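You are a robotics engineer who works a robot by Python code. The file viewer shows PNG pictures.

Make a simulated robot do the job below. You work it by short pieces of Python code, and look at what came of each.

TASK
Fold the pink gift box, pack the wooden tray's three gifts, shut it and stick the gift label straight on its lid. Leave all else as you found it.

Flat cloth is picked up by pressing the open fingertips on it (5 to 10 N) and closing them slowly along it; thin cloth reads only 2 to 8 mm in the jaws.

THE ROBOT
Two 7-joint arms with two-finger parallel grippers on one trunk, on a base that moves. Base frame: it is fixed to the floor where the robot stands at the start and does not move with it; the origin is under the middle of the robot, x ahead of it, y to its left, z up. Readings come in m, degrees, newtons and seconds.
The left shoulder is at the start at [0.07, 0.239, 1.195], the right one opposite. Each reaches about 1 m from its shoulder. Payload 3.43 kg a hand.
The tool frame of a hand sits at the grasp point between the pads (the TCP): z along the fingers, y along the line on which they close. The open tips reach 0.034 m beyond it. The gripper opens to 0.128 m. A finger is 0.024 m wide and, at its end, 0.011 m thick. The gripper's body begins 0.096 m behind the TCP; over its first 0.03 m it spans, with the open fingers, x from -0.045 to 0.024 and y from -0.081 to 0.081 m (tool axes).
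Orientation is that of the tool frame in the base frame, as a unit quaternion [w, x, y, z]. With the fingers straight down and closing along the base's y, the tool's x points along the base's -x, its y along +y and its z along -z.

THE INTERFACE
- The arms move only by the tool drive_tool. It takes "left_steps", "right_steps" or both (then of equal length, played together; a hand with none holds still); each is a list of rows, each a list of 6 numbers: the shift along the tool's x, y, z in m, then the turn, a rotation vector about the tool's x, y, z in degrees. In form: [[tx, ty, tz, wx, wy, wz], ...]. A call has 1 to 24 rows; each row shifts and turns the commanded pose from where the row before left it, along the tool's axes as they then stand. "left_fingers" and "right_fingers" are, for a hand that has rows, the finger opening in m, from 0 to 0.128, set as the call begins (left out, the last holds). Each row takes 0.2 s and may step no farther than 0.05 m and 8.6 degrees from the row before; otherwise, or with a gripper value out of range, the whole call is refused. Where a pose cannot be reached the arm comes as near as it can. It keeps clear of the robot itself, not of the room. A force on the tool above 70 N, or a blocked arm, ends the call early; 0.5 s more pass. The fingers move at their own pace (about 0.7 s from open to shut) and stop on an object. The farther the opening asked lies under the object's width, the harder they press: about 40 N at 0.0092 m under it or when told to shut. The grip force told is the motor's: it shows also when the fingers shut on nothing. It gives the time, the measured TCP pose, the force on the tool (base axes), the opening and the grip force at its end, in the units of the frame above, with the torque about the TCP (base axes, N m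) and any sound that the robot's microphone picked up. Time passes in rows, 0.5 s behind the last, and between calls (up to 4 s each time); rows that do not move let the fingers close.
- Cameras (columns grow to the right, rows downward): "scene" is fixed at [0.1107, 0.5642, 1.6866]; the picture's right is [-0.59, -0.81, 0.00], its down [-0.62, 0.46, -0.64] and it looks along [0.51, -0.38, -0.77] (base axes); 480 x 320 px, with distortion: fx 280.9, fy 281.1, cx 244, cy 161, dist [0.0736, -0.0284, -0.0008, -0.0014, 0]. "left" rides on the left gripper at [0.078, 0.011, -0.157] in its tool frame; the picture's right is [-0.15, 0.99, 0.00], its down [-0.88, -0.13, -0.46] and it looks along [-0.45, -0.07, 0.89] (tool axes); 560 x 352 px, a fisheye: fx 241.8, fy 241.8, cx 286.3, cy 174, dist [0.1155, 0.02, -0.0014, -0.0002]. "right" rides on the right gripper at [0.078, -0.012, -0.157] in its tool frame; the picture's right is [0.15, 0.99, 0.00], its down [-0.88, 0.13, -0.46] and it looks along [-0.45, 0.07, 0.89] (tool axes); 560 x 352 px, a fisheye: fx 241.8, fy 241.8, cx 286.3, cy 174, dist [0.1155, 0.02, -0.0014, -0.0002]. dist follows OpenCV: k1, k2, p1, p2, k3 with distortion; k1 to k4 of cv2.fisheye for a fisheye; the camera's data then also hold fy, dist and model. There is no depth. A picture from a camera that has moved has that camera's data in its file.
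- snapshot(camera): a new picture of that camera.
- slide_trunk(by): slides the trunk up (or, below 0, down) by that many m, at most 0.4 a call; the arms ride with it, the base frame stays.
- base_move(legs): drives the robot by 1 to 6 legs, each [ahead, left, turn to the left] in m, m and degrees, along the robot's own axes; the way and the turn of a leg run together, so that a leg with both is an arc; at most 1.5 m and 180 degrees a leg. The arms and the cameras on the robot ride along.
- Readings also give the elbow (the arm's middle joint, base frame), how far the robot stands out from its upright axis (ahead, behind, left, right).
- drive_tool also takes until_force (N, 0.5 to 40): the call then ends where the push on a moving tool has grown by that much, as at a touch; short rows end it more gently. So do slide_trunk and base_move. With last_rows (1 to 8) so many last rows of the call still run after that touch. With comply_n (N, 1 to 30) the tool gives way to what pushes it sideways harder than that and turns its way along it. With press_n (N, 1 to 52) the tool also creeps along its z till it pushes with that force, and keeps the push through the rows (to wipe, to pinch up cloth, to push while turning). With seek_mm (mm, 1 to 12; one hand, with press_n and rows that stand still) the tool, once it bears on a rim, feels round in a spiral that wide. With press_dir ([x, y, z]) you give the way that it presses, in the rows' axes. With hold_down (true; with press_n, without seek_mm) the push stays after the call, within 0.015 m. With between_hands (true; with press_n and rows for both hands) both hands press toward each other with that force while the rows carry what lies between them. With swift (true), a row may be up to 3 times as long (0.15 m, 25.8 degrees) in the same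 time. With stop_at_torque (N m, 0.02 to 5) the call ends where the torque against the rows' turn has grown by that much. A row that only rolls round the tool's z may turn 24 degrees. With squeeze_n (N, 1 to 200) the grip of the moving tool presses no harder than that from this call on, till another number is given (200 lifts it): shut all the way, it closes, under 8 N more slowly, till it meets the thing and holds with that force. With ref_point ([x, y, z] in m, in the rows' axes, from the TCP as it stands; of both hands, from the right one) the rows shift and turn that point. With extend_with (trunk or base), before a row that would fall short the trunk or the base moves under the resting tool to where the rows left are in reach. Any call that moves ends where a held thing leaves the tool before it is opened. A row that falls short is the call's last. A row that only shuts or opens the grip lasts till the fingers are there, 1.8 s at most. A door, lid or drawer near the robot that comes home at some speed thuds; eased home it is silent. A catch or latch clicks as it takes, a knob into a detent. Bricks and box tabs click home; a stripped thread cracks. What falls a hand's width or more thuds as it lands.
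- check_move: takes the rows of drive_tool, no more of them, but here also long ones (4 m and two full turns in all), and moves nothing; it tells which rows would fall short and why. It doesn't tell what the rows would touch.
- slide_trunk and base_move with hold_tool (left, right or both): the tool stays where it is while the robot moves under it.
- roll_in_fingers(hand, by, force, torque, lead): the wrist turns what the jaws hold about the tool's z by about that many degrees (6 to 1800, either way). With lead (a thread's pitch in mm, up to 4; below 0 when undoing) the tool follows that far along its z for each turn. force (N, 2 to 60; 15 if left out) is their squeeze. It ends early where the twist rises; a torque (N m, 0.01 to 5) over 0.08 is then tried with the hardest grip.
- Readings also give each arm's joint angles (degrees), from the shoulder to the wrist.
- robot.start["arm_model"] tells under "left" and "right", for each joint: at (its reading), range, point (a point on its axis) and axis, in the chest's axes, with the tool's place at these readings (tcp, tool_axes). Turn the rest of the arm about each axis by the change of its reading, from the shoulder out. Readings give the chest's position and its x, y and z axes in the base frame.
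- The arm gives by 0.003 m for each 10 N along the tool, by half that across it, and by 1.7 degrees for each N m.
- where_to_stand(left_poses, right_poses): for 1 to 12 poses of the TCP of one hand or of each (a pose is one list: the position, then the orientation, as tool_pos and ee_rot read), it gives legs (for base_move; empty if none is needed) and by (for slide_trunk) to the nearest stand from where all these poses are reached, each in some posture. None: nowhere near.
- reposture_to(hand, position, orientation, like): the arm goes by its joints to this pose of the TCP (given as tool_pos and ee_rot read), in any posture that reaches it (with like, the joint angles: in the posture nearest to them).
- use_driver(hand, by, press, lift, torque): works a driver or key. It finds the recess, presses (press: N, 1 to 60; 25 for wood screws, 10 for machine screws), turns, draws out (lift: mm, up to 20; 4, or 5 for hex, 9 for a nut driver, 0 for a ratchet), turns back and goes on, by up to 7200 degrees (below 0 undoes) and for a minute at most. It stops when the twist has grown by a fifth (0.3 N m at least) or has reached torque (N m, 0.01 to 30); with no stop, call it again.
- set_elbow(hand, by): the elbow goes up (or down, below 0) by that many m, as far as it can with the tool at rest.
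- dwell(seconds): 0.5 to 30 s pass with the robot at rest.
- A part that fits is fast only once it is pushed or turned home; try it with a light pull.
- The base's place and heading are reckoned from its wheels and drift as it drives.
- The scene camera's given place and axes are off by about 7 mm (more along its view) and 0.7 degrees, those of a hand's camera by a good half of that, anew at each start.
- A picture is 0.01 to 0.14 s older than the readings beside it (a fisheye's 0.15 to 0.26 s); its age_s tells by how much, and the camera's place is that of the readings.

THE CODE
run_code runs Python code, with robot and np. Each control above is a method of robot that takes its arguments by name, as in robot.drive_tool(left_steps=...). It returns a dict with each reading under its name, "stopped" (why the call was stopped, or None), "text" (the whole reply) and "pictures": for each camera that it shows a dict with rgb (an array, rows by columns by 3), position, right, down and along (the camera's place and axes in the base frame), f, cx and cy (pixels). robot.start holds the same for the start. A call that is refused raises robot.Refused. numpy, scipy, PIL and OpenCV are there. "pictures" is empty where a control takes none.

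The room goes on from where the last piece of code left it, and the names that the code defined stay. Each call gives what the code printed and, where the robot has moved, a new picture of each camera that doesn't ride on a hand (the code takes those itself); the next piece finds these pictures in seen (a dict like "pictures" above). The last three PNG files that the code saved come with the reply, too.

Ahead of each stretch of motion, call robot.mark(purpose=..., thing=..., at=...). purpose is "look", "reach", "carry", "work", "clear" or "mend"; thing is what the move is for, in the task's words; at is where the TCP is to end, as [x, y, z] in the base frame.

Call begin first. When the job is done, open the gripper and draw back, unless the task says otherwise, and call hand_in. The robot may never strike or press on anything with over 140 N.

Request:
begin()

```text
The code runs in /workdir/runs/start0.
time: 0.0
left_tool_pos: [0.6388, 0.2396, 1.0262]
left_ee_rot: [-0.001, 0.0, 1.0, -0.001]
left_wrist_force: [-0.5, -0.3, 0.4]
left_moment: [0.02, 0.0, 0.04]
left_gripper_width: 0.1279
left_gripper_force: 0.0
left_joint angles: [83.5, 38.8, -68.9, 95.2, 86.1, -107.3, 54.9]
left_elbow: [0.4224, 0.486, 1.1654]
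right_tool_pos: [0.5848, -0.2364, 1.0675]
right_ee_rot: [-0.001, 0.0, 1.0, 0.0]
right_wrist_force: [-0.1, 0.3, 0.0]
right_moment: [-0.01, 0.02, 0.03]
right_gripper_width: 0.1279
right_gripper_force: 0.0
right_joint angles: [81.7, 40.2, -60.1, 105.4, -90.0, 115.3, -116.5]
right_elbow: [0.414, -0.493, 1.1635]
trunk travel left (down, up): [-0.675, 0.265]
robot x, y, heading: [0.0029, -0.0005, -0.0]
stands out: [0.694, 0.299, 0.568, 0.579]
chest position: [0.0056, 0.0001, 1.1945]
chest axes: [[1.0, 0.0, -0.0045], [0.0, 1.0, 0.0], [0.0045, 0.0, 1.0]]
at 0 s; pictures: scene
```

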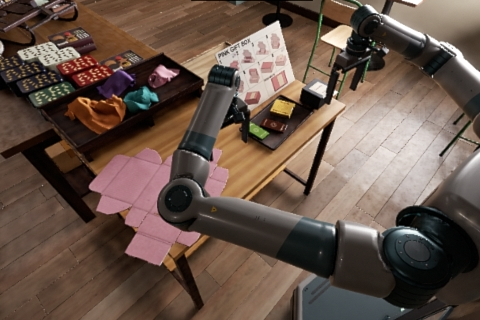

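```python
from PIL import Image
import cv2, json
print(robot.start.keys())
print(robot.start['text'])
print(robot.start['arm_model'])
def save(p,name,scale=2):
    im=Image.fromarray(p['rgb']); im=im.resize((im.width*scale,im.height*scale),Image.LANCZOS); im.save(name)
P={}
for c in ['scene','left','right']:
    r=robot.snapshot(camera=c); P[c]=r['pictures'][c]
    print({k:v for k,v in P[c].items() if k!='rgb'})
    save(P[c],c+'.png',3 if c=='scene' else 2)
```

```text
dict_keys(['stopped', 'text', 'time', 'left_tool_pos', 'left_ee_rot', 'left_wrist_force', 'left_moment', 'left_gripper_width', 'left_gripper_force', 'left_joint angles', 'left_elbow', 'right_tool_pos', 'right_ee_rot', 'right_wrist_force', 'right_moment', 'right_gripper_width', 'right_gripper_force', 'right_joint angles', 'right_elbow', 'trunk travel left (down, up)', 'robot x, y, heading', 'stands out', 'chest position', 'chest axes', 'pictures', 'arm_model'])
time: 0.0
left_tool_pos: [0.6388, 0.2396, 1.0262]
left_ee_rot: [-0.001, 0.0, 1.0, -0.001]
left_wrist_force: [-0.5, -0.3, 0.4]
left_moment: [0.02, 0.0, 0.04]
left_gripper_width: 0.1279
left_gripper_force: 0.0
left_joint angles: [83.5, 38.8, -68.9, 95.2, 86.1, -107.3, 54.9]
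left_elbow: [0.4224, 0.486, 1.1654]
right_tool_pos: [0.5848, -0.2364, 1.0675]
right_ee_rot: [-0.001, 0.0, 1.0, 0.0]
right_wrist_force: [-0.1, 0.3, 0.0]
right_moment: [-0.01, 0.02, 0.03]
right_gripper_width: 0.1279
right_gripper_force: 0.0
right_joint angles: [81.7, 40.2, -60.1, 105.4, -90.0, 115.3, -116.5]
right_elbow: [0.414, -0.493, 1.1635]
trunk travel left (down, up): [-0.675, 0.265]
robot x, y, heading: [0.0029, -0.0005, -0.0]
stands out: [0.694, 0.299, 0.568, 0.579]
chest position: [0.0056, 0.0001, 1.1945]
chest axes: [[1.0, 0.0, -0.0045], [0.0, 1.0, 0.0], [0.0045, 0.0, 1.0]]
{'left': {'at': [83.51, 38.79, -68.85, 95.19, 86.14, -107.3, 54.89], 'range': [[-66.0, 170.0], [-23.0, 147.0], [-147.0, 147.0], [2.0, 144.0], [-164.0, 164.0], [-115.0, 115.0], [-172.0, 172.0]], 'point': [[0.0646, 0.1633, 0.0007], [0.0646, 0.2395, 0.0007], [0.1642, 0.32, -0.0102], [0.4167, 0.4841, -0.0259], [0.5027, 0.4183, 0.0047], [0.628, 0.2396, 0.0737], [0.6284, 0.2396, 0.0187]], 'axis': [[0.0, -1.0, 0.0], [0.1085, 0.0, 0.9941], [-0.7748, -0.6265, 0.0846], [0.1235, -0.2812, -0.9517], [-0.5473, 0.7806, -0.3017], [-0.8175, -0.5758, -0.0068], [-0.0082, -0.0002, 1.0]], 'slides': [False, False, False, False, False, False, False], 'tcp': [0.6299, 0.2396, -0.1623], 'tool_axes': [[-1.0, -0.0009, -0.0082], [-0.0009, 1.0, 0.0001], [0.0082, 0.0002, -1.0]]}, 'right': {'at': [81.75, 40.18, -60.07, 105.36, -89.97, 115.26, -116.54], 'range': [[-66.0, 170.0], [-23.0, 147.0], [-147.0, 147.0], [2.0, 144.0], [-164.0, 164.0], [-115.0, 115.0], [-172.0, 172.0]], 'point': [[0.0646, -0.1633, 0.0007], [0.0646, -0.2394, 0.0007], [0.1618, -0.3223, -0.013], [0.409, -0.4942, -0.0313], [0.4814, -0.4216, 0.0153], [0.573, -0.2364, 0.1136], [0.5735, -0.2364, 0.0586]], 'axis': [[0.0, -1.0, 0.0], [-0.1391, 0.0, -0.9903], [0.7566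, -0.6452, -0.1062], [-0.1983, -0.3812, 0.9029], [0.4005, 0.8093, 0.4297], [-0.8947, 0.4467, -0.0074], [0.0082, -0.0003, -1.0]], 'slides': [False, False, False, False, False, False, False], 'tcp': [0.575, -0.2365, -0.1224], 'tool_axes': [[-1.0, -0.0002, -0.0082], [-0.0002, 1.0, -0.0003], [0.0082, -0.0003, -1.0]]}}
{'position': array([0.1107, 0.5642, 1.6866]), 'right': array([-0.5925, -0.8056,  0.    ]), 'down': array([-0.6202,  0.4562, -0.6382]), 'along': array([ 0.5141, -0.3781, -0.7699]), 'f': 280.9, 'cx': 244.0, 'cy': 161.0, 'fy': 281.1, 'dist': array([ 0.0736, -0.0284, -0.0008, -0.0014,  0.    ]), 'model': 'radial', 'age_s': 0.077}
{'position': array([0.5625, 0.2517, 1.1829]), 'right': array([0.145 , 0.9895, 0.001 ]), 'down': array([ 0.8813, -0.1296,  0.4545]), 'along': array([ 0.4498, -0.0651, -0.8907]), 'f': 241.8, 'cx': 286.3, 'cy': 174.0, 'fy': 241.8, 'dist': array([ 0.1155,  0.02  , -0.0014, -0.0002]), 'model': 'fisheye', 'age_s': 0.212}
{'position': array([ 0.5062, -0.2493,  1.223 ]), 'right': array([-0.147 ,  0.9891,  0.001 ]), 'down': array([0.8807, 0.1304, 0.4553]), 'along': array([ 0.4502,  0.0677, -0.8904]), 'f': 241.8, 'cx': 286.3, 'cy': 174.0, 'fy': 241.8, 'dist': array([ 0.1155,  0.02  , -0.0014, -0.0002]), 'model': 'fisheye', 'age_s': 0.177}
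at 0 s; pictures: scene.png, left.png, right.png
```

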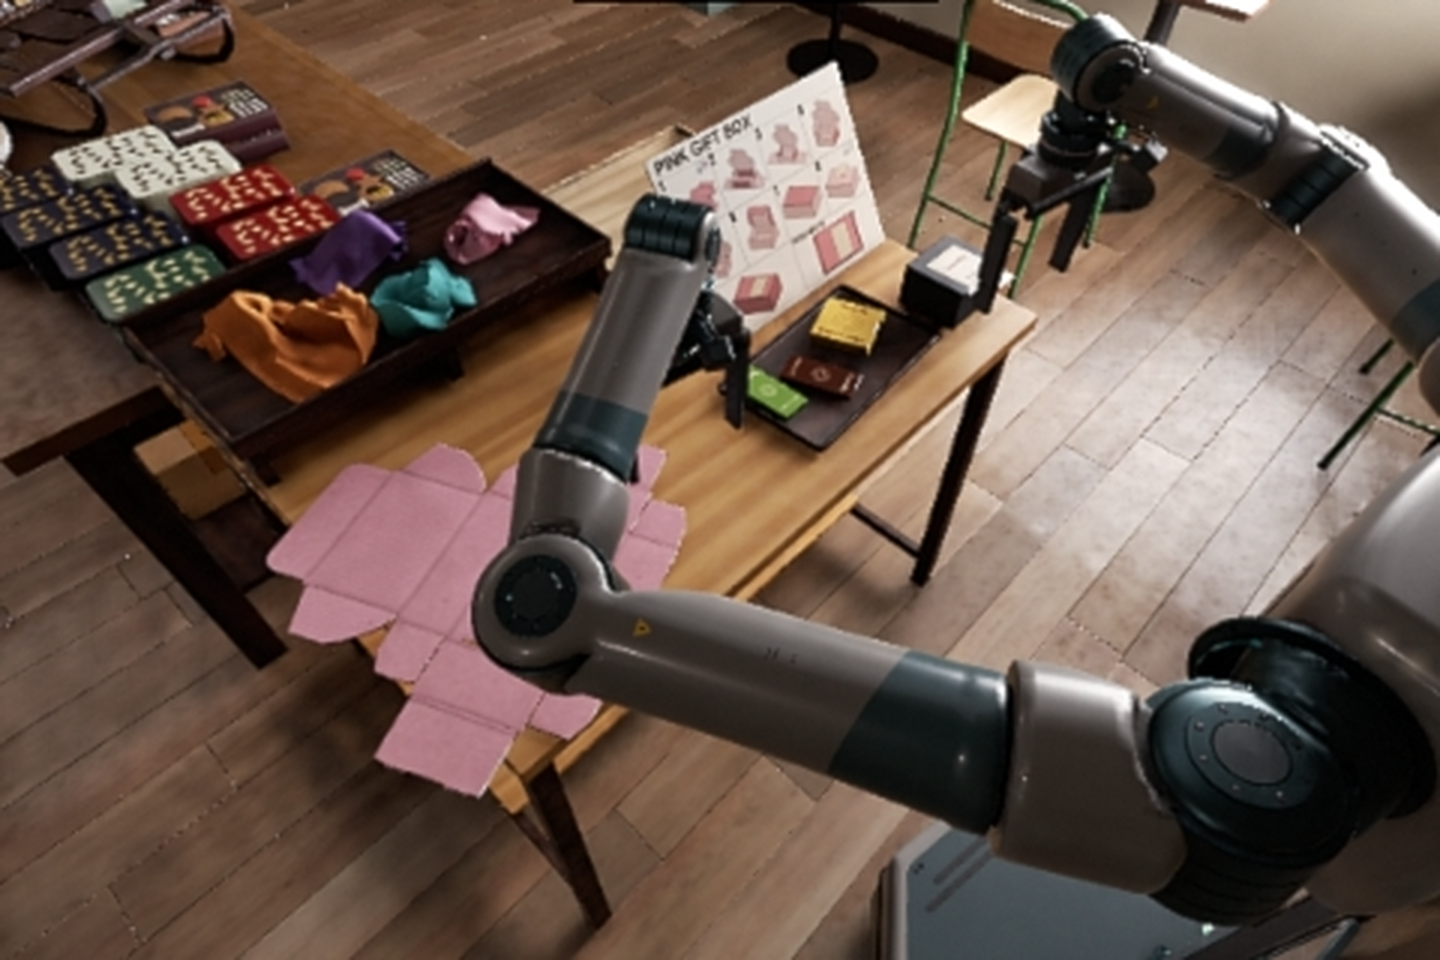

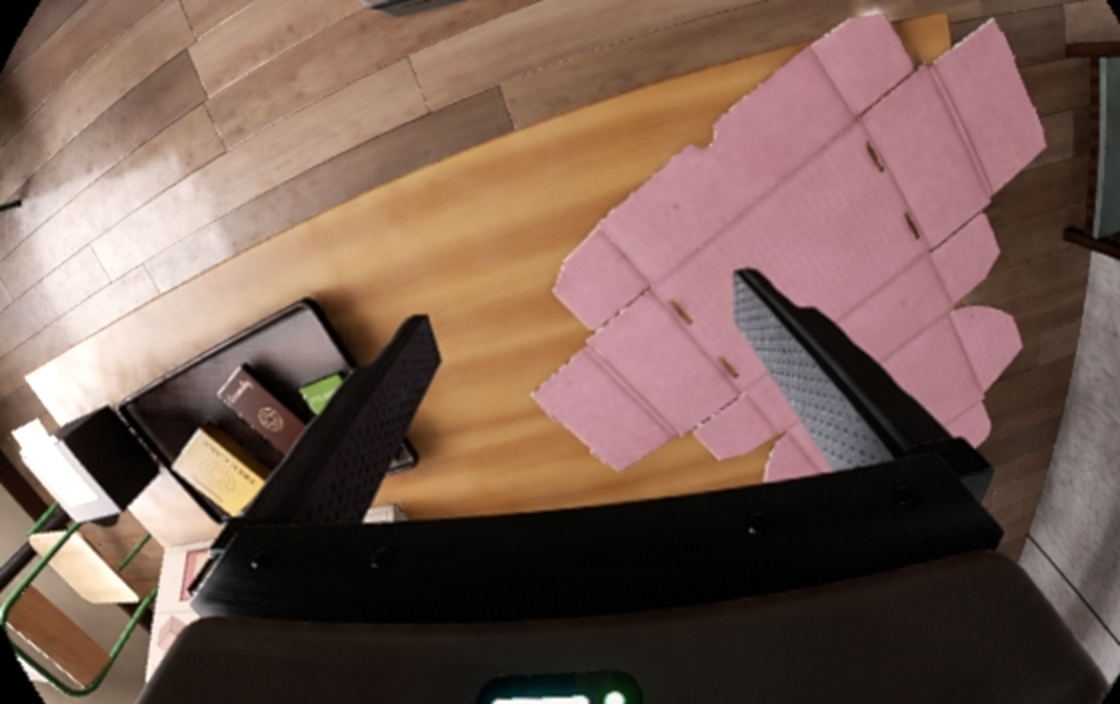

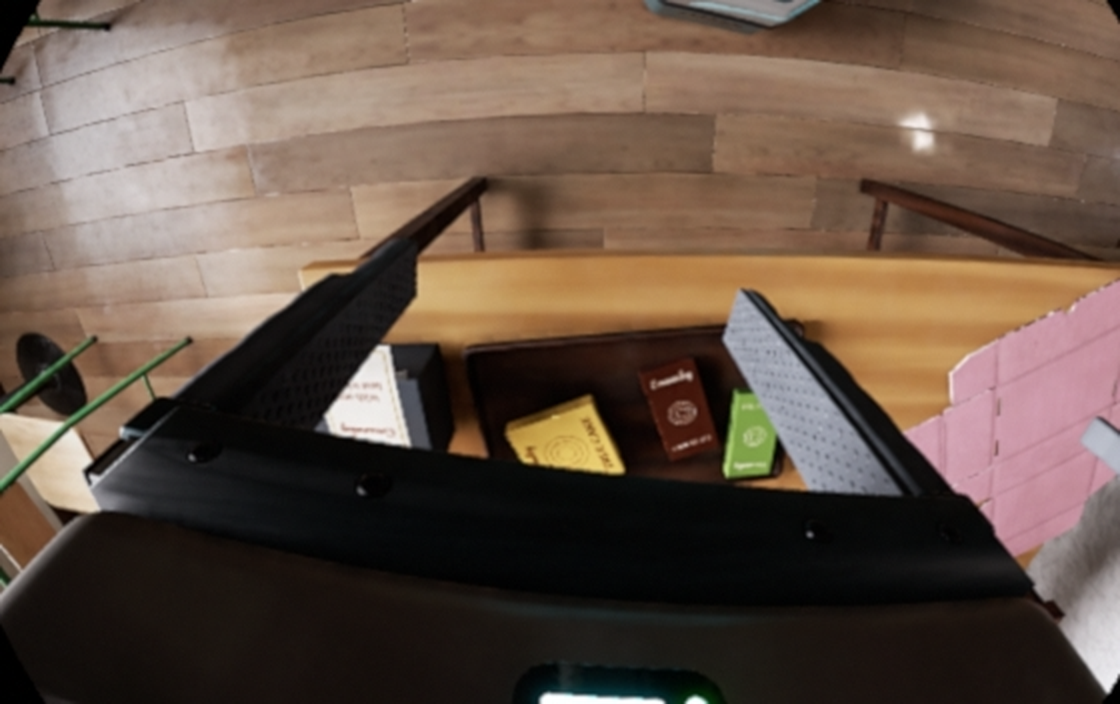

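```python
from scipy.spatial.transform import Rotation as R
def ray(p,u,v):
    K=np.array([[p['f'],0,p['cx']],[0,p.get('fy',p['f']),p['cy']],[0,0,1.]])
    pts=np.array([[[u,v]]],float)
    if p['model']=='fisheye': q=cv2.fisheye.undistortPoints(pts,K,np.array(p['dist'],float))[0,0]
    else: q=cv2.undistortPoints(pts,K,np.array(p['dist'],float))[0,0]
    d=q[0]*np.array(p['right'])+q[1]*np.array(p['down'])+np.array(p['along'])
    return d/np.linalg.norm(d)
def onz(p,u,v,z):
    d=ray(p,u,v); o=np.array(p['position']); return o+d*(z-o[2])/d[2]
def proj(p,X):
    X=np.atleast_2d(np.array(X,float))-np.array(p['position'])
    c=np.stack([X@p['right'],X@p['down'],X@p['along']],1)
    if p['model']=='fisheye':
        r=np.hypot(c[:,0],c[:,1]); th=np.arctan2(r,c[:,2]); k=p['dist']
        td=th*(1+k[0]*th**2+k[1]*th**4+k[2]*th**6+k[3]*th**8)
        s=td/np.maximum(r,1e-9); x=c[:,0]*s; y=c[:,1]*s
    else:
        x=c[:,0]/c[:,2]; y=c[:,1]/c[:,2]; k=p['dist']; r2=x*x+y*y
        f=1+k[0]*r2+k[1]*r2**2+k[4]*r2**3
        x,y=x*f+2*k[2]*x*y+k[3]*(r2+2*x*x), y*f+k[2]*(r2+2*y*y)+2*k[3]*x*y
    return np.stack([p['f']*x+p['cx'],p.get('fy',p['f'])*y+p['cy']],1)
def tri(obs):
    A=np.zeros((3,3));b=np.zeros(3);L=[]
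    for p,u,v in obs:
        d=ray(p,u,v);o=np.array(p['position']);M=np.eye(3)-np.outer(d,d);A+=M;b+=M@o;L.append((o,M))
    X=np.linalg.solve(A,b); return X,[float(np.linalg.norm(M@(X-o))) for o,M in L]
def crop(p,box,name,s=6):
    im=Image.fromarray(p['rgb'] if isinstance(p,dict) else p).crop(box); im=im.resize((im.width*s,im.height*s),Image.BICUBIC); im.save(name)
def ortho(p,z,x0,x1,y0,y1,res=0.001,name=None,grid=0.05):
    # image: up=+x, right=-y
    xs=np.arange(x1,x0,-res); ys=np.arange(y1,y0,-res)
    Xg,Yg=np.meshgrid(xs,ys,indexing='ij')
    uv=proj(p,np.stack([Xg.ravel(),Yg.ravel(),np.full(Xg.size,z)],1)).reshape(Xg.shape+(2,)).astype(np.float32)
    im=cv2.remap(p['rgb'],uv[...,0],uv[...,1],cv2.INTER_CUBIC)
    if grid:
        for x in np.arange(np.ceil(x0/grid)*grid,x1,grid):
            r=int(round((x1-x)/res)); cv2.line(im,(0,r),(10,r),(0,255,255),1); cv2.putText(im,'%.2f'%x,(12,r+4),0,0.4,(0,255,255),1)
            for y in np.arange(np.ceil(y0/grid)*grid,y1,grid):
                c=int(round((y1-y)/res)); cv2.circle(im,(c,r),1,(0,255,255),-1)
        for y in np.arange(np.ceil(y0/grid)*grid,y1,grid):
            c=int(round((y1-y)/res)); cv2.line(im,(c,0),(c,10),(0,255,255),1); cv2.putText(im,'%.2f'%y,(c-15,22),0,0.4,(0,255,255),1)
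    if name: Image.fromarray(im).save(name)
    return im
# average scene frames
S=np.mean([robot.snapshot(camera='scene')['pictures']['scene']['rgb'].astype(float) for i in range(6)],0).astype(np.uint8)
crop(S,(205,10,305,120),'card.png',10)
# table corners
print(tri([(P['scene'],1036/3-.33,316/3-.33),(P['right'],299/2-.25,268/2-.25),(P['left'],26/2-.25,377/2-.25)]))
print(tri([(P['scene'],513/3-.33,812/3-.33),(P['left'],948/2-.25,14/2-.25)]))
print(tri([(P['scene'],481/3-.33,797/3-.33),(P['left'],993/2-.25,18/2-.25)]))
print(tri([(P['scene'],375/3-.33,760/3-.33),(P['left'],1046/2-.25,147/2-.25)]))
```

```text
(array([ 0.69649325, -0.50107353,  0.78110152]), [0.01273323836296125, 0.016808939510508034, 0.004777210948410154])
(array([0.49811318, 0.57082489, 0.78133161]), [0.005645235900646419, 0.005645235900646413])
(array([0.50905334, 0.58666611, 0.82127235]), [0.0003032046456496416, 0.0003032046456495615])
(array([0.61037971, 0.65707493, 0.8209557 ]), [0.0010542961585133504, 0.0010542961585136596])
at 0 s; pictures: card.png
```

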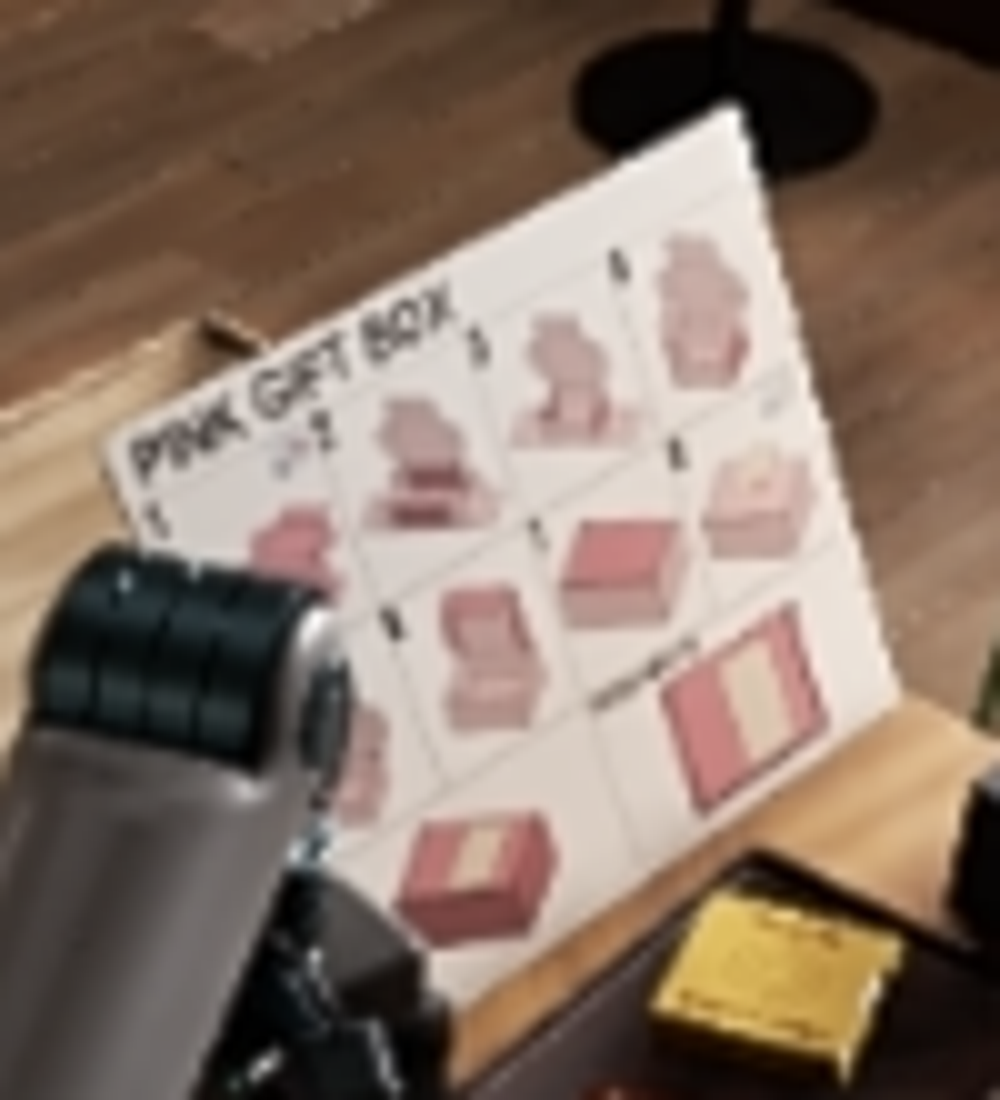

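```python
def avg(c,n=5):
    ps=[robot.snapshot(camera=c)['pictures'][c] for i in range(n)]
    p=dict(ps[-1]); p['rgb']=np.mean([q['rgb'].astype(float) for q in ps],0).astype(np.uint8); return p
P0={c:avg(c) for c in ['scene','left','right']}
ortho(P0['left'],0.82,0.4,1.05,0.05,0.75,0.0006,'ol.png');
ortho(P0['scene'],0.82,0.35,1.35,-0.6,0.8,0.001,'os.png',0.1);
ortho(P0['right'],0.82,0.4,1.0,-0.6,0.3,0.0007,'or.png');
```

```text
at 0 s; pictures: ol.png, os.png, or.png
```

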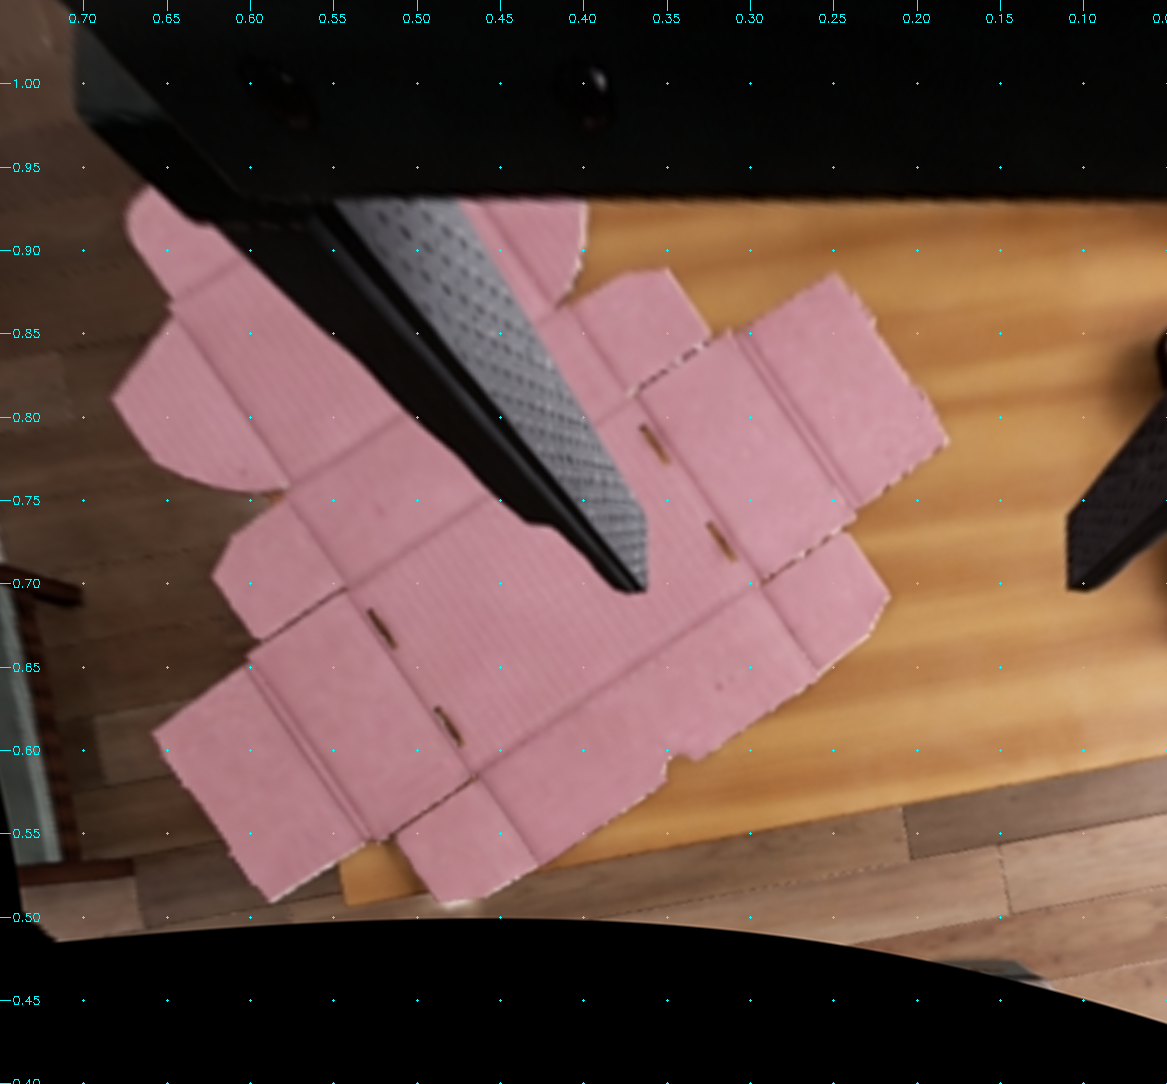

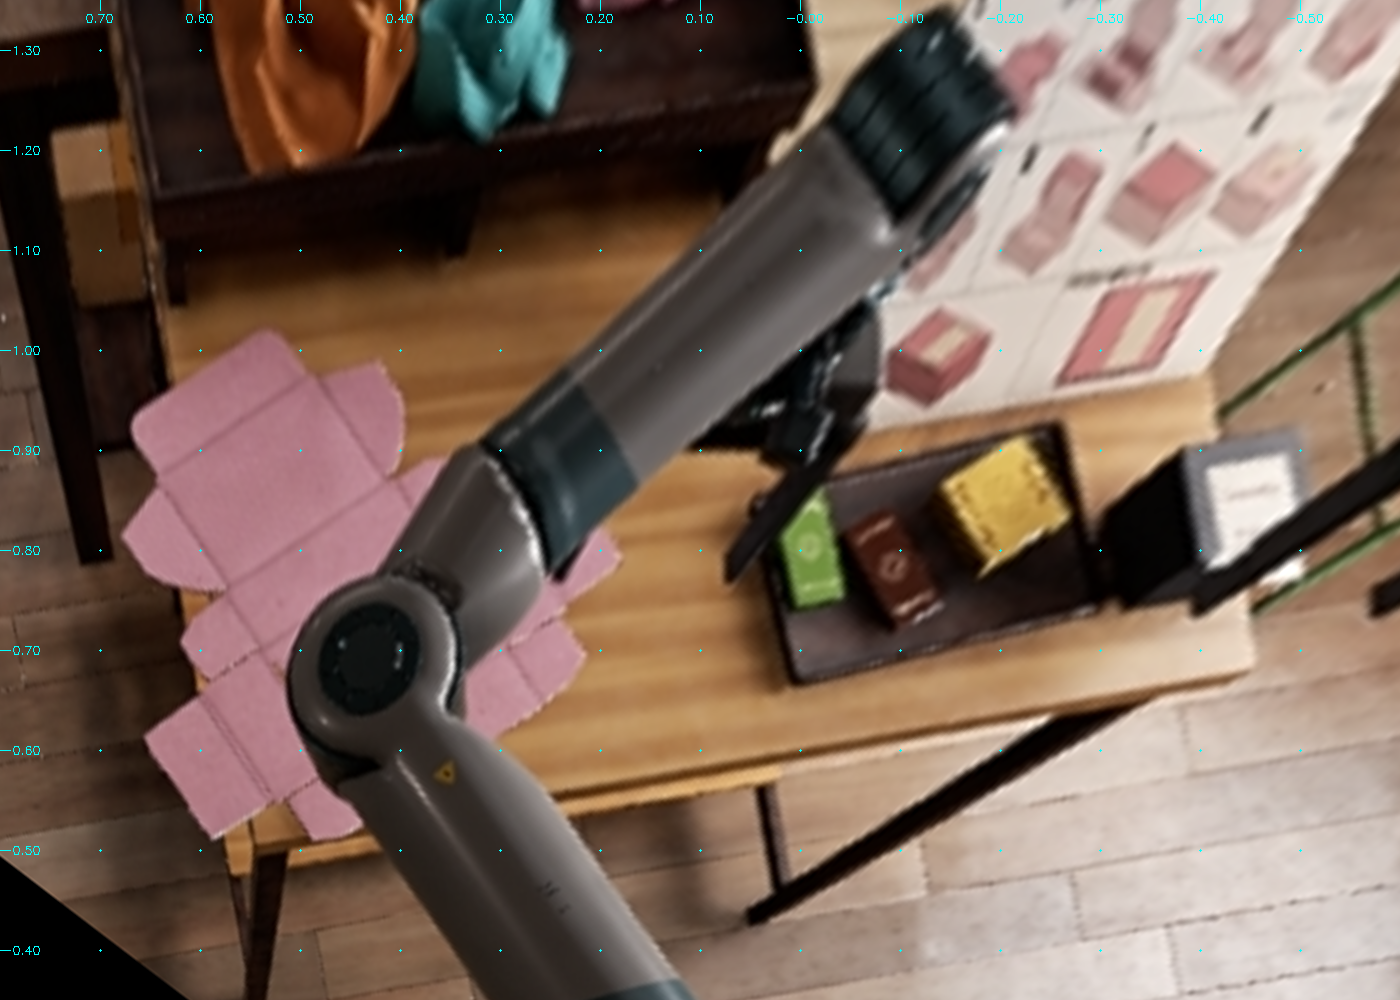

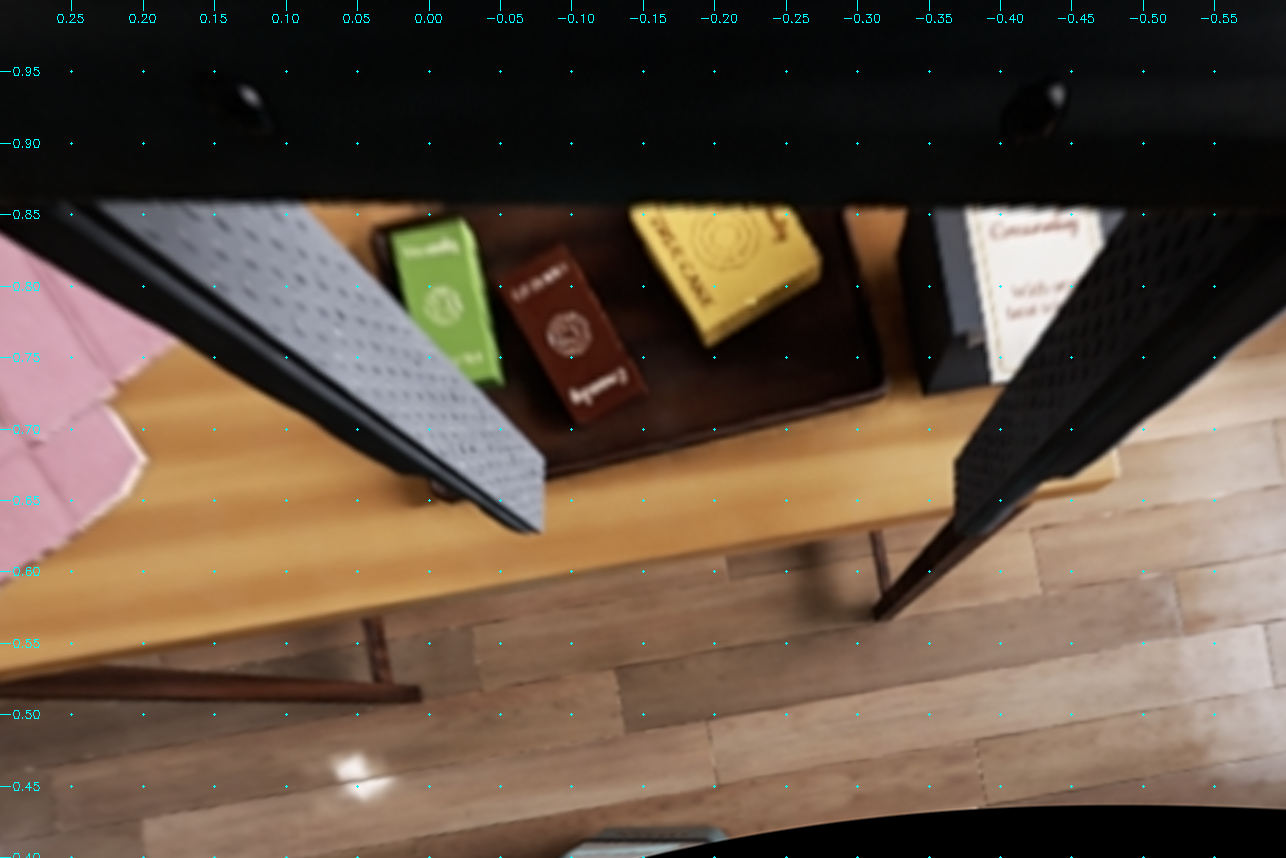

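```python
from scipy.optimize import least_squares
def orthoB(p,B,w,u0,u1,v0,v1,res=0.0005,name=None,grid=0.02):
    # B=(center xyz, heading rad); image up=+v, left=+u
    c,h=B; vh=np.array([np.cos(h),np.sin(h),0]); uh=np.array([-np.sin(h),np.cos(h),0])
    vs=np.arange(v1,v0,-res); us=np.arange(u1,u0,-res)
    V,U=np.meshgrid(vs,us,indexing='ij')
    X=c+V.reshape(-1,1)*vh+U.reshape(-1,1)*uh+np.array([0,0,w])
    uv=proj(p,X).reshape(V.shape+(2,)).astype(np.float32)
    im=cv2.remap(p['rgb'],uv[...,0],uv[...,1],cv2.INTER_CUBIC)
    if grid:
        for x in np.arange(np.ceil(v0/grid)*grid,v1,grid):
            r=int(round((v1-x)/res)); cv2.putText(im,'%d'%round(x*1000),(2,r+4),0,0.4,(0,255,255),1)
            for y in np.arange(np.ceil(u0/grid)*grid,u1,grid):
                cc=int(round((u1-y)/res)); cv2.circle(im,(cc,r),1,(0,255,255),-1)
        for y in np.arange(np.ceil(u0/grid)*grid,u1,grid):
            cc=int(round((u1-y)/res)); cv2.putText(im,'%d'%round(y*1000),(cc-12,12),0,0.35,(0,255,255),1)
    if name: Image.fromarray(im).save(name)
    return im
B0=(np.array([0.698,0.4173,0.82]),np.radians(33.7))
orthoB(P0['left'],B0,0,-0.28,0.28,-0.18,0.36,name='ol.png');
orthoB(P0['scene'],B0,0,-0.28,0.28,-0.18,0.36,name='os.png');
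crop(P0['right'],(440,130,560,290),'r.png',7)
print(onz(P0['scene'],880/3,870/3,0.25),onz(P0['scene'],920/3,580/3,0),onz(P0['scene'],600/3,922/3,0))
```

```text
[0.28802046 0.14168155 0.25      ] [ 0.73335955 -0.44593292  0.        ] [5.53476637e-01 5.31630709e-01 2.22044605e-16]
at 0 s; pictures: ol.png, os.png, r.png
```

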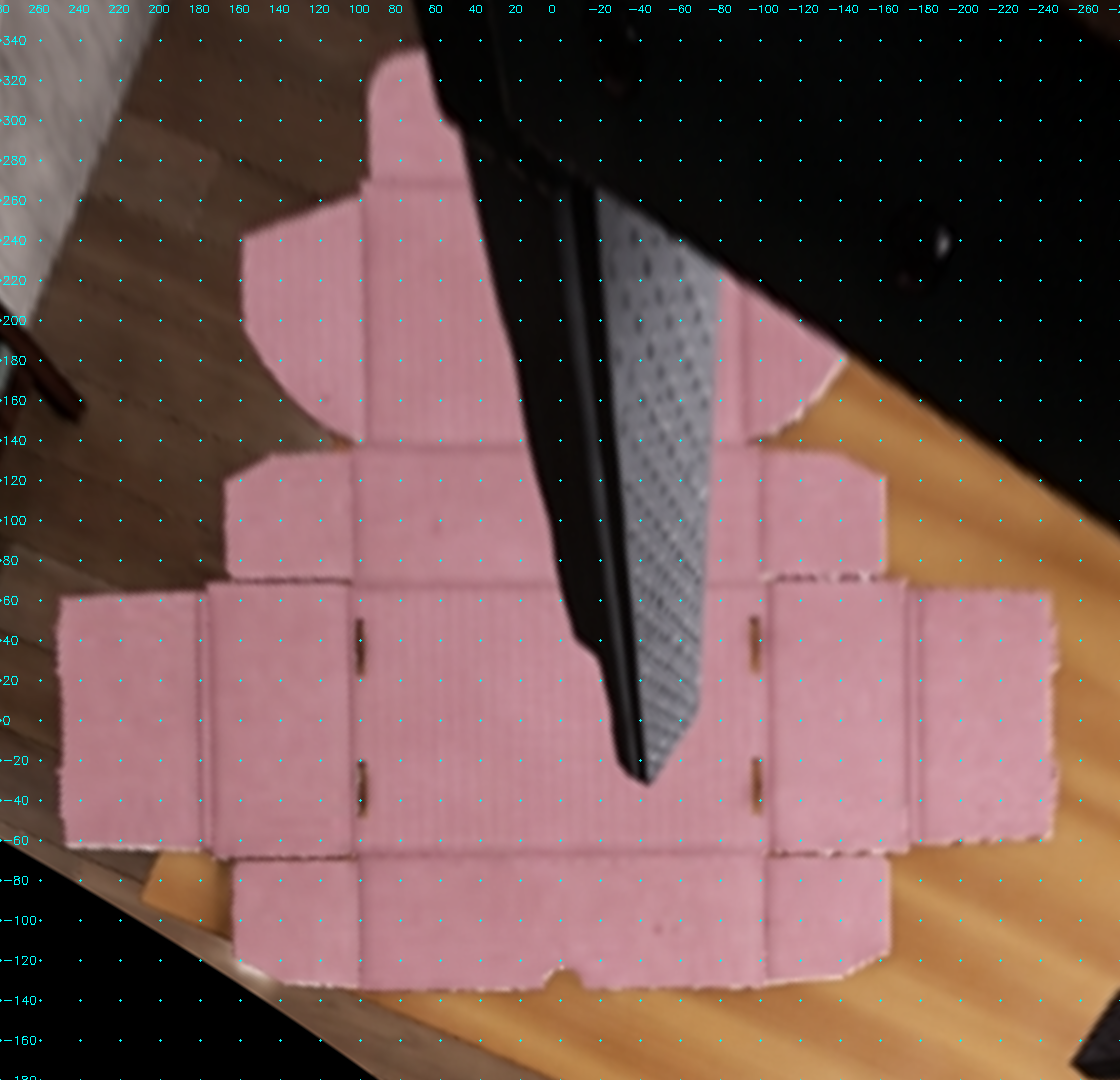

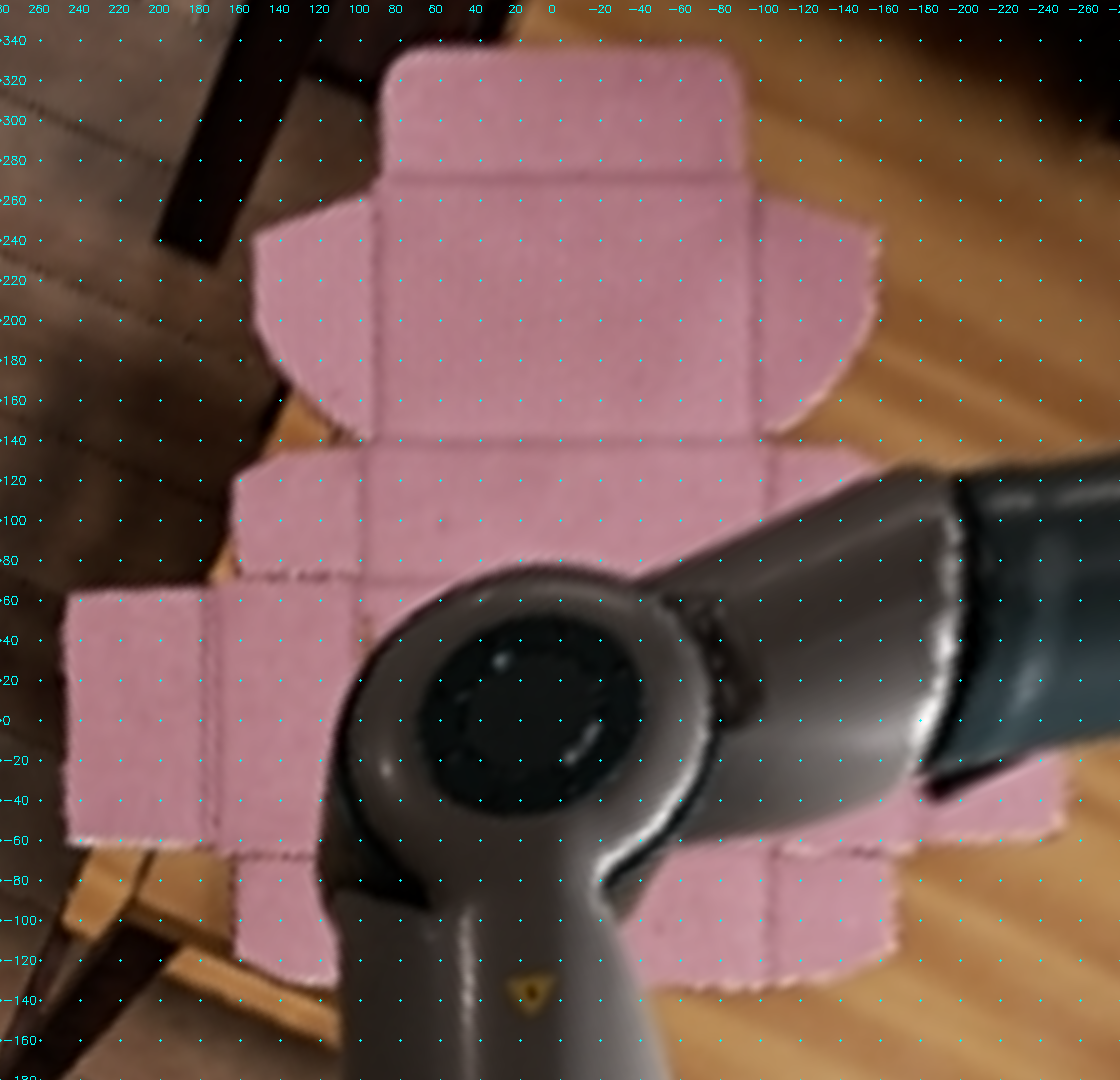

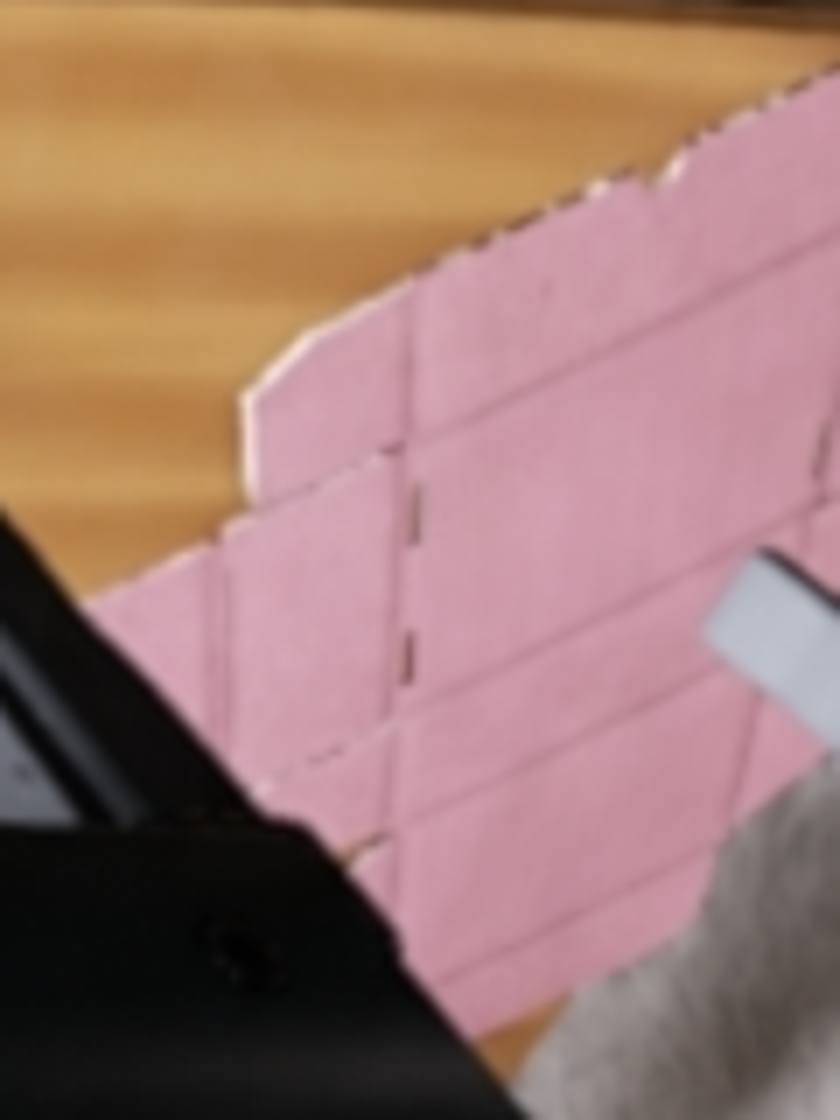

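```python
crop(P0['scene'],(100,180,260,320),'a.png',7)
crop(P0['scene'],(30,80,170,230),'b.png',7)
crop(P0['left'],(420,0,560,140),'c.png',7)
```

```text
at 0 s; pictures: a.png, b.png, c.png
```

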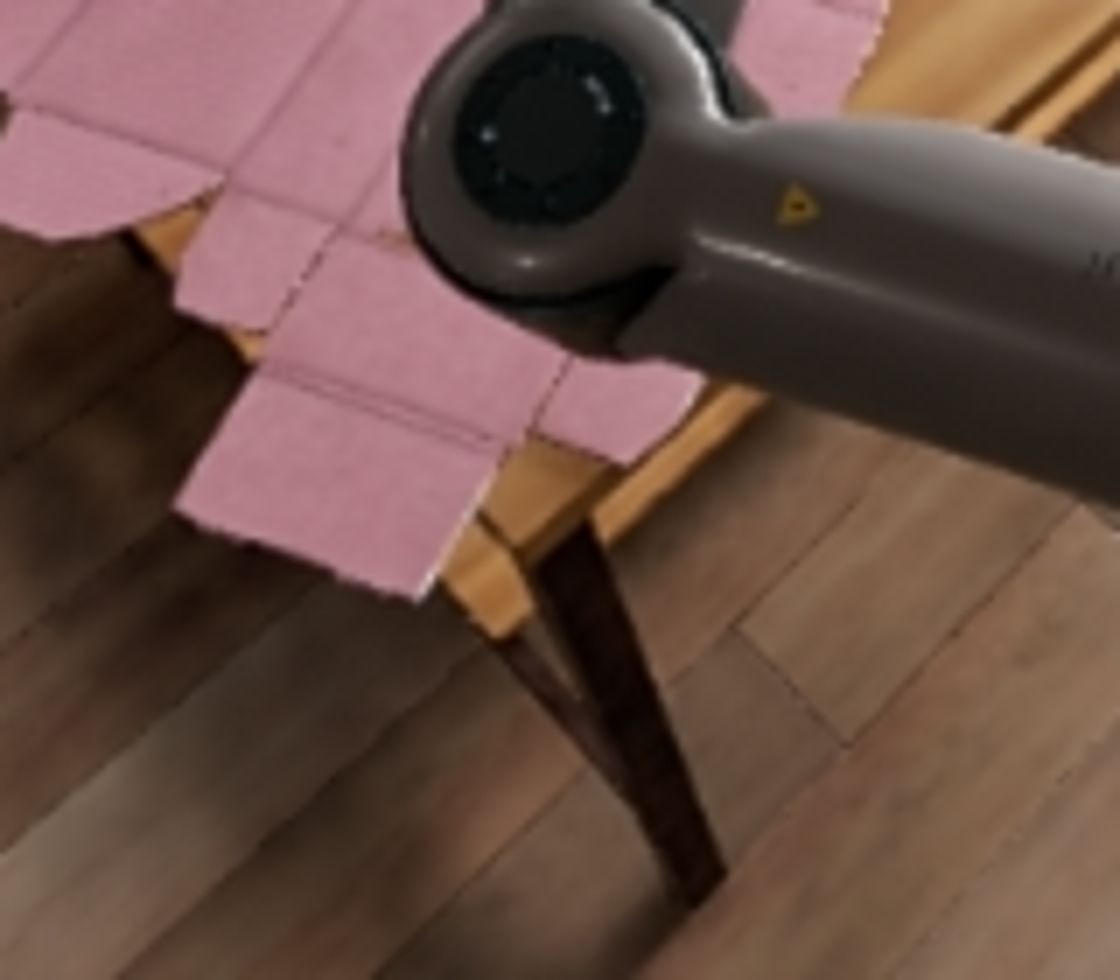

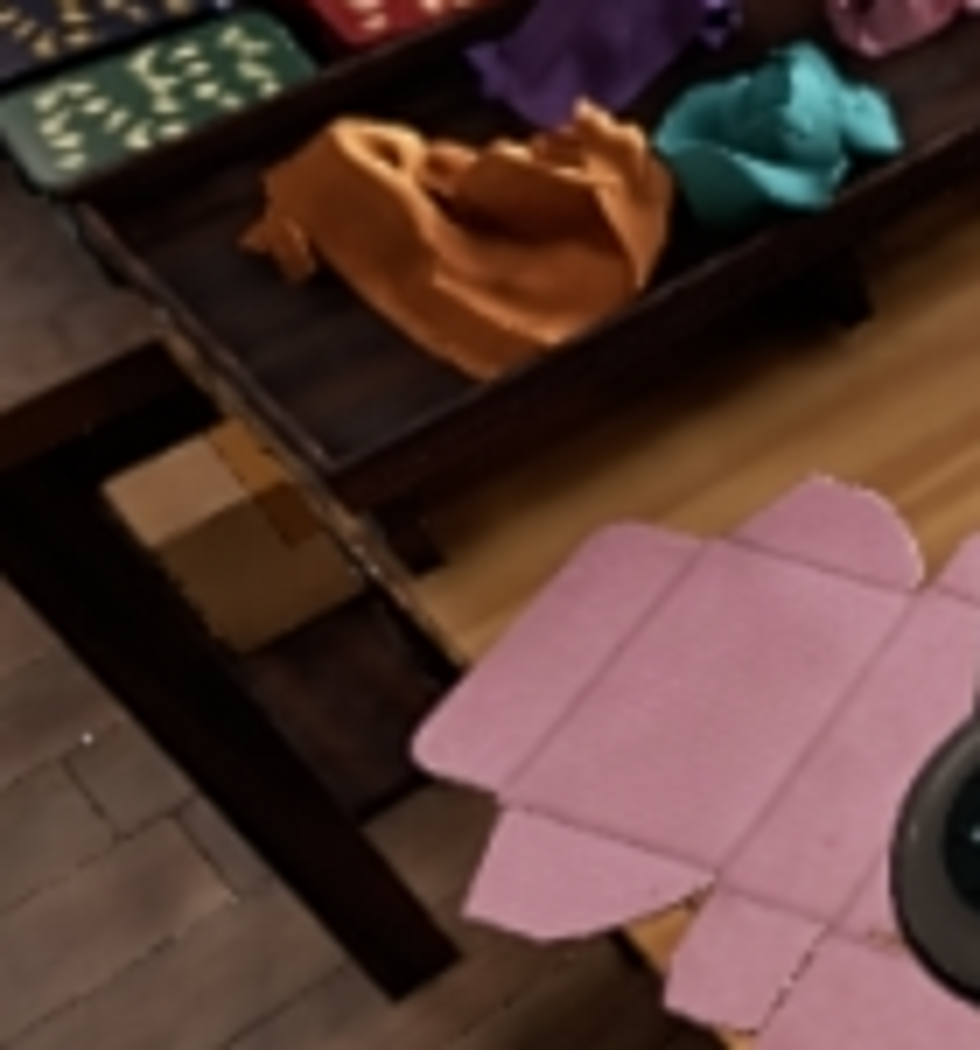

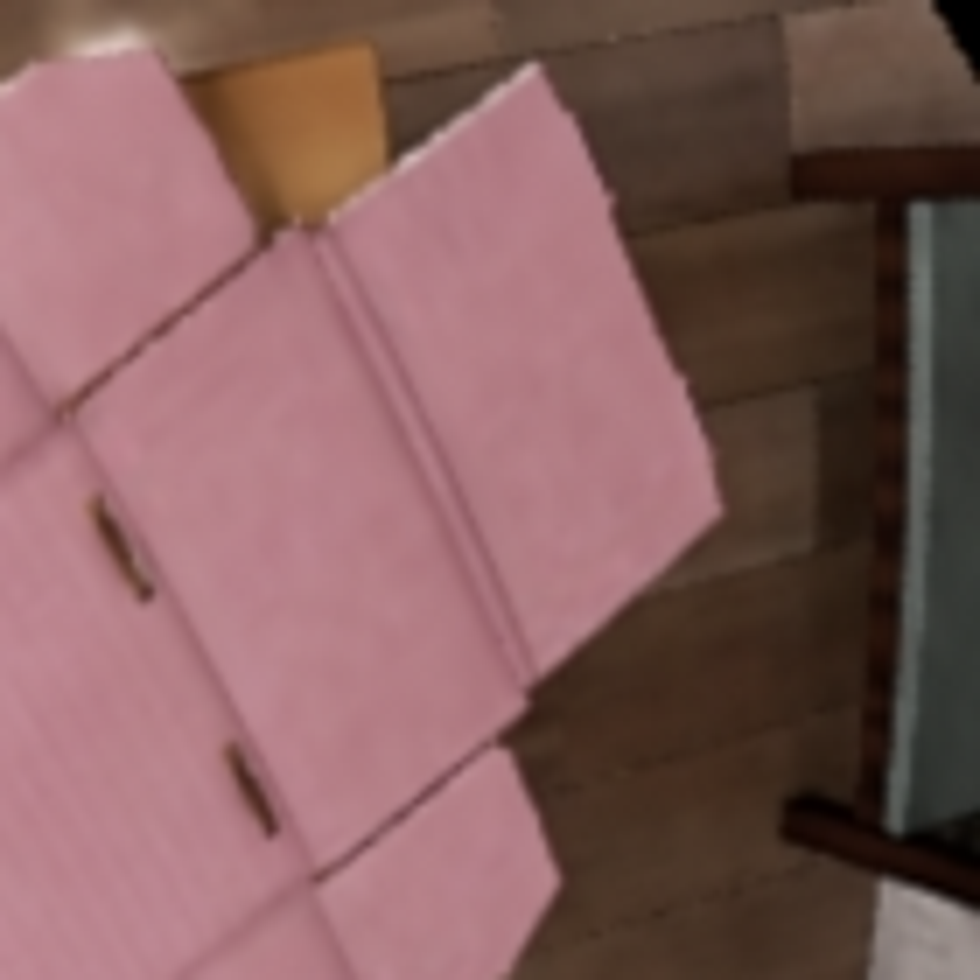

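```python
AM=robot.start['arm_model']
def q2R(q): return R.from_quat([q[1],q[2],q[3],q[0]]).as_matrix()
def R2q(M):
    q=R.from_matrix(M).as_quat(); return [float(q[3]),float(q[0]),float(q[1]),float(q[2])]
def fk(h,q):
    m=AM[h]; Rm=np.eye(3); t=np.zeros(3); pts=[]
    for i in range(7):
        a=np.array(m['axis'][i]); a=a/np.linalg.norm(a); p=np.array(m['point'][i])
        pts.append(Rm@p+t)
        Ri=R.from_rotvec(a*np.radians(q[i]-m['at'][i])).as_matrix()
        t=t+Rm@(p-Ri@p); Rm=Rm@Ri
    return Rm@np.array(m['tcp'])+t, Rm@np.array(m['tool_axes']).T, np.array(pts)
def ik(h,p,M,q0):
    rg=np.array(AM[h]['range']); lo=rg[:,0]+3; hi=rg[:,1]-3
    q0=np.clip(q0,lo+.01,hi-.01)
    def f(q):
        a,b,_=fk(h,q); return np.r_[(a-p)*1000,np.degrees(R.from_matrix(b@M.T).as_rotvec())*3,(q-q0)*0.01]
    s=least_squares(f,q0,bounds=(lo,hi),max_nfev=60); return s.x,np.linalg.norm(s.fun[:6])
# box-local coordinates: (v,u,w) = (ahead,left,up)
def ori(z,x):
    z=np.array(z,float); z/=np.linalg.norm(z); x=np.array(x,float); x-=z*(x@z); x/=np.linalg.norm(x)
    return np.stack([x,np.cross(z,x),z],1)
def sd(a): return np.sin(np.radians(a))
def cd(a): return np.cos(np.radians(a))
def test(D,Lat,cz,seq,h):
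    q=np.array(AM[h]['at'])
    for n,tip,M in seq:
        p=np.array(tip)-0.034*M[:,2]+np.array([D,Lat,0.82-cz])
        q,e=ik(h,p,M,q); print(h,n,np.round(q),round(e,1),'elb',np.round(fk(h,q)[2][3]-np.array([D,Lat,0.82-cz]),2))
Lt=lambda t: ori([0,-sd(t),-cd(t)],[-1,0,0])
Lc=lambda t: ori([0,-sd(t),-cd(t)],[0,-cd(t),sd(t)])
Rt=lambda t: ori([0,sd(t),-cd(t)],[-1,0,0])
seqL=[('under back',(0.125,0.09,-0.02),Lt(65)),('lid',(0.2,0.08,-0.02),Lt(70)),('back up',(0.05,0.07,0.055),Lt(55)),('ear',(0.02,0.12,0.03),Lt(45)),('front',(-0.125,0.09,-0.02),Lt(60)),('side',(0,0.19,-0.02),Lt(50)),('vert',(0,0.1,0.1),Lt(0))]
seqR=[('hold',(0,-0.05,0),Rt(40)),('ear',(0.02,-0.12,0.03),Rt(45)),('side',(0,-0.2,0.01),Rt(50)),('vert',(0,-0.1,0.1),Rt(0))]
for D,Lat,cz in [(0.58,-0.02,1.195),(0.55,-0.02,1.195)]:
    print(D,Lat,cz); test(D,Lat,cz,seqL,'left'); test(D,Lat,cz,seqR,'right')
```

```text
0.58 -0.02 1.195
left under back [ 47.  24. -41.  57. 108. -74.   7.] 0.0 elb [-0.2   0.41  0.12]
left lid [ 63.   8. -40.  10. 111. -83. -18.] 7.6 elb [-0.12  0.3   0.21]
left back up [ 48.  34. -47.  90.  99. -69.  36.] 0.0 elb [-0.22  0.48  0.15]
left ear [ 48.  40. -50.  97.  93. -72.  41.] 0.0 elb [-0.24  0.51  0.16]
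left front [ 24.  48. -46. 115.  96. -53.  34.] 0.0 elb [-0.37  0.56  0.11]
left side [ 39.  46. -45.  93. 102. -69.  25.] 0.0 elb [-0.3   0.55  0.15]
left vert [  73.   23.  -66.  101.   77. -109.   73.] 0.0 elb [-0.12  0.4   0.27]
right hold [  48.   38.  -54.  101.  -94.   71. -132.] 0.0 elb [-0.24 -0.46  0.15]
right ear [  47.   43.  -48.   96.  -84.   73. -143.] 0.0 elb [-0.26 -0.5   0.17]
right side [  39.   50.  -42.   92.  -74.   73. -158.] 0.0 elb [-0.31 -0.54  0.17]
right vert [  71.   27.  -64.  104. -103.  110. -110.] 0.0 elb [-0.14 -0.39  0.26]
0.55 -0.02 1.195
left under back [ 45.  28. -45.  67. 111. -69.  10.] 0.0 elb [-0.19  0.44  0.12]
left lid [ 55.  16. -43.  32. 115. -80.  -8.] 0.0 elb [-0.13  0.35  0.16]
left back up [ 45.  36. -46.  97.  97. -68.  39.] 0.0 elb [-0.21  0.49  0.14]
left ear [ 45.  42. -48. 103.  92. -71.  44.] 0.0 elb [-0.23  0.53  0.16]
left front [ 21.  49. -45. 119.  94. -51.  36.] 0.0 elb [-0.36  0.57  0.11]
left side [ 35.  49. -44.  99. 101. -68.  27.] 0.0 elb [-0.29  0.57  0.14]
left vert [  71.   24.  -65.  107.   78. -111.   78.] 0.0 elb [-0.1   0.4   0.26]
right hold [  46.   40.  -55.  107.  -96.   70. -128.] 0.0 elb [-0.22 -0.47  0.15]
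right ear [  45.   46.  -48.  102.  -84.   71. -140.] 0.0 elb [-0.25 -0.51  0.17]
right side [  36.   54.  -42.   98.  -73.   70. -156.] 0.0 elb [-0.31 -0.55  0.17]
right vert [  70.   29.  -64.  110. -102.  111. -105.] 0.0 elb [-0.11 -0.4   0.26]
at 0 s; pictures: none, as the robot has not moved
```

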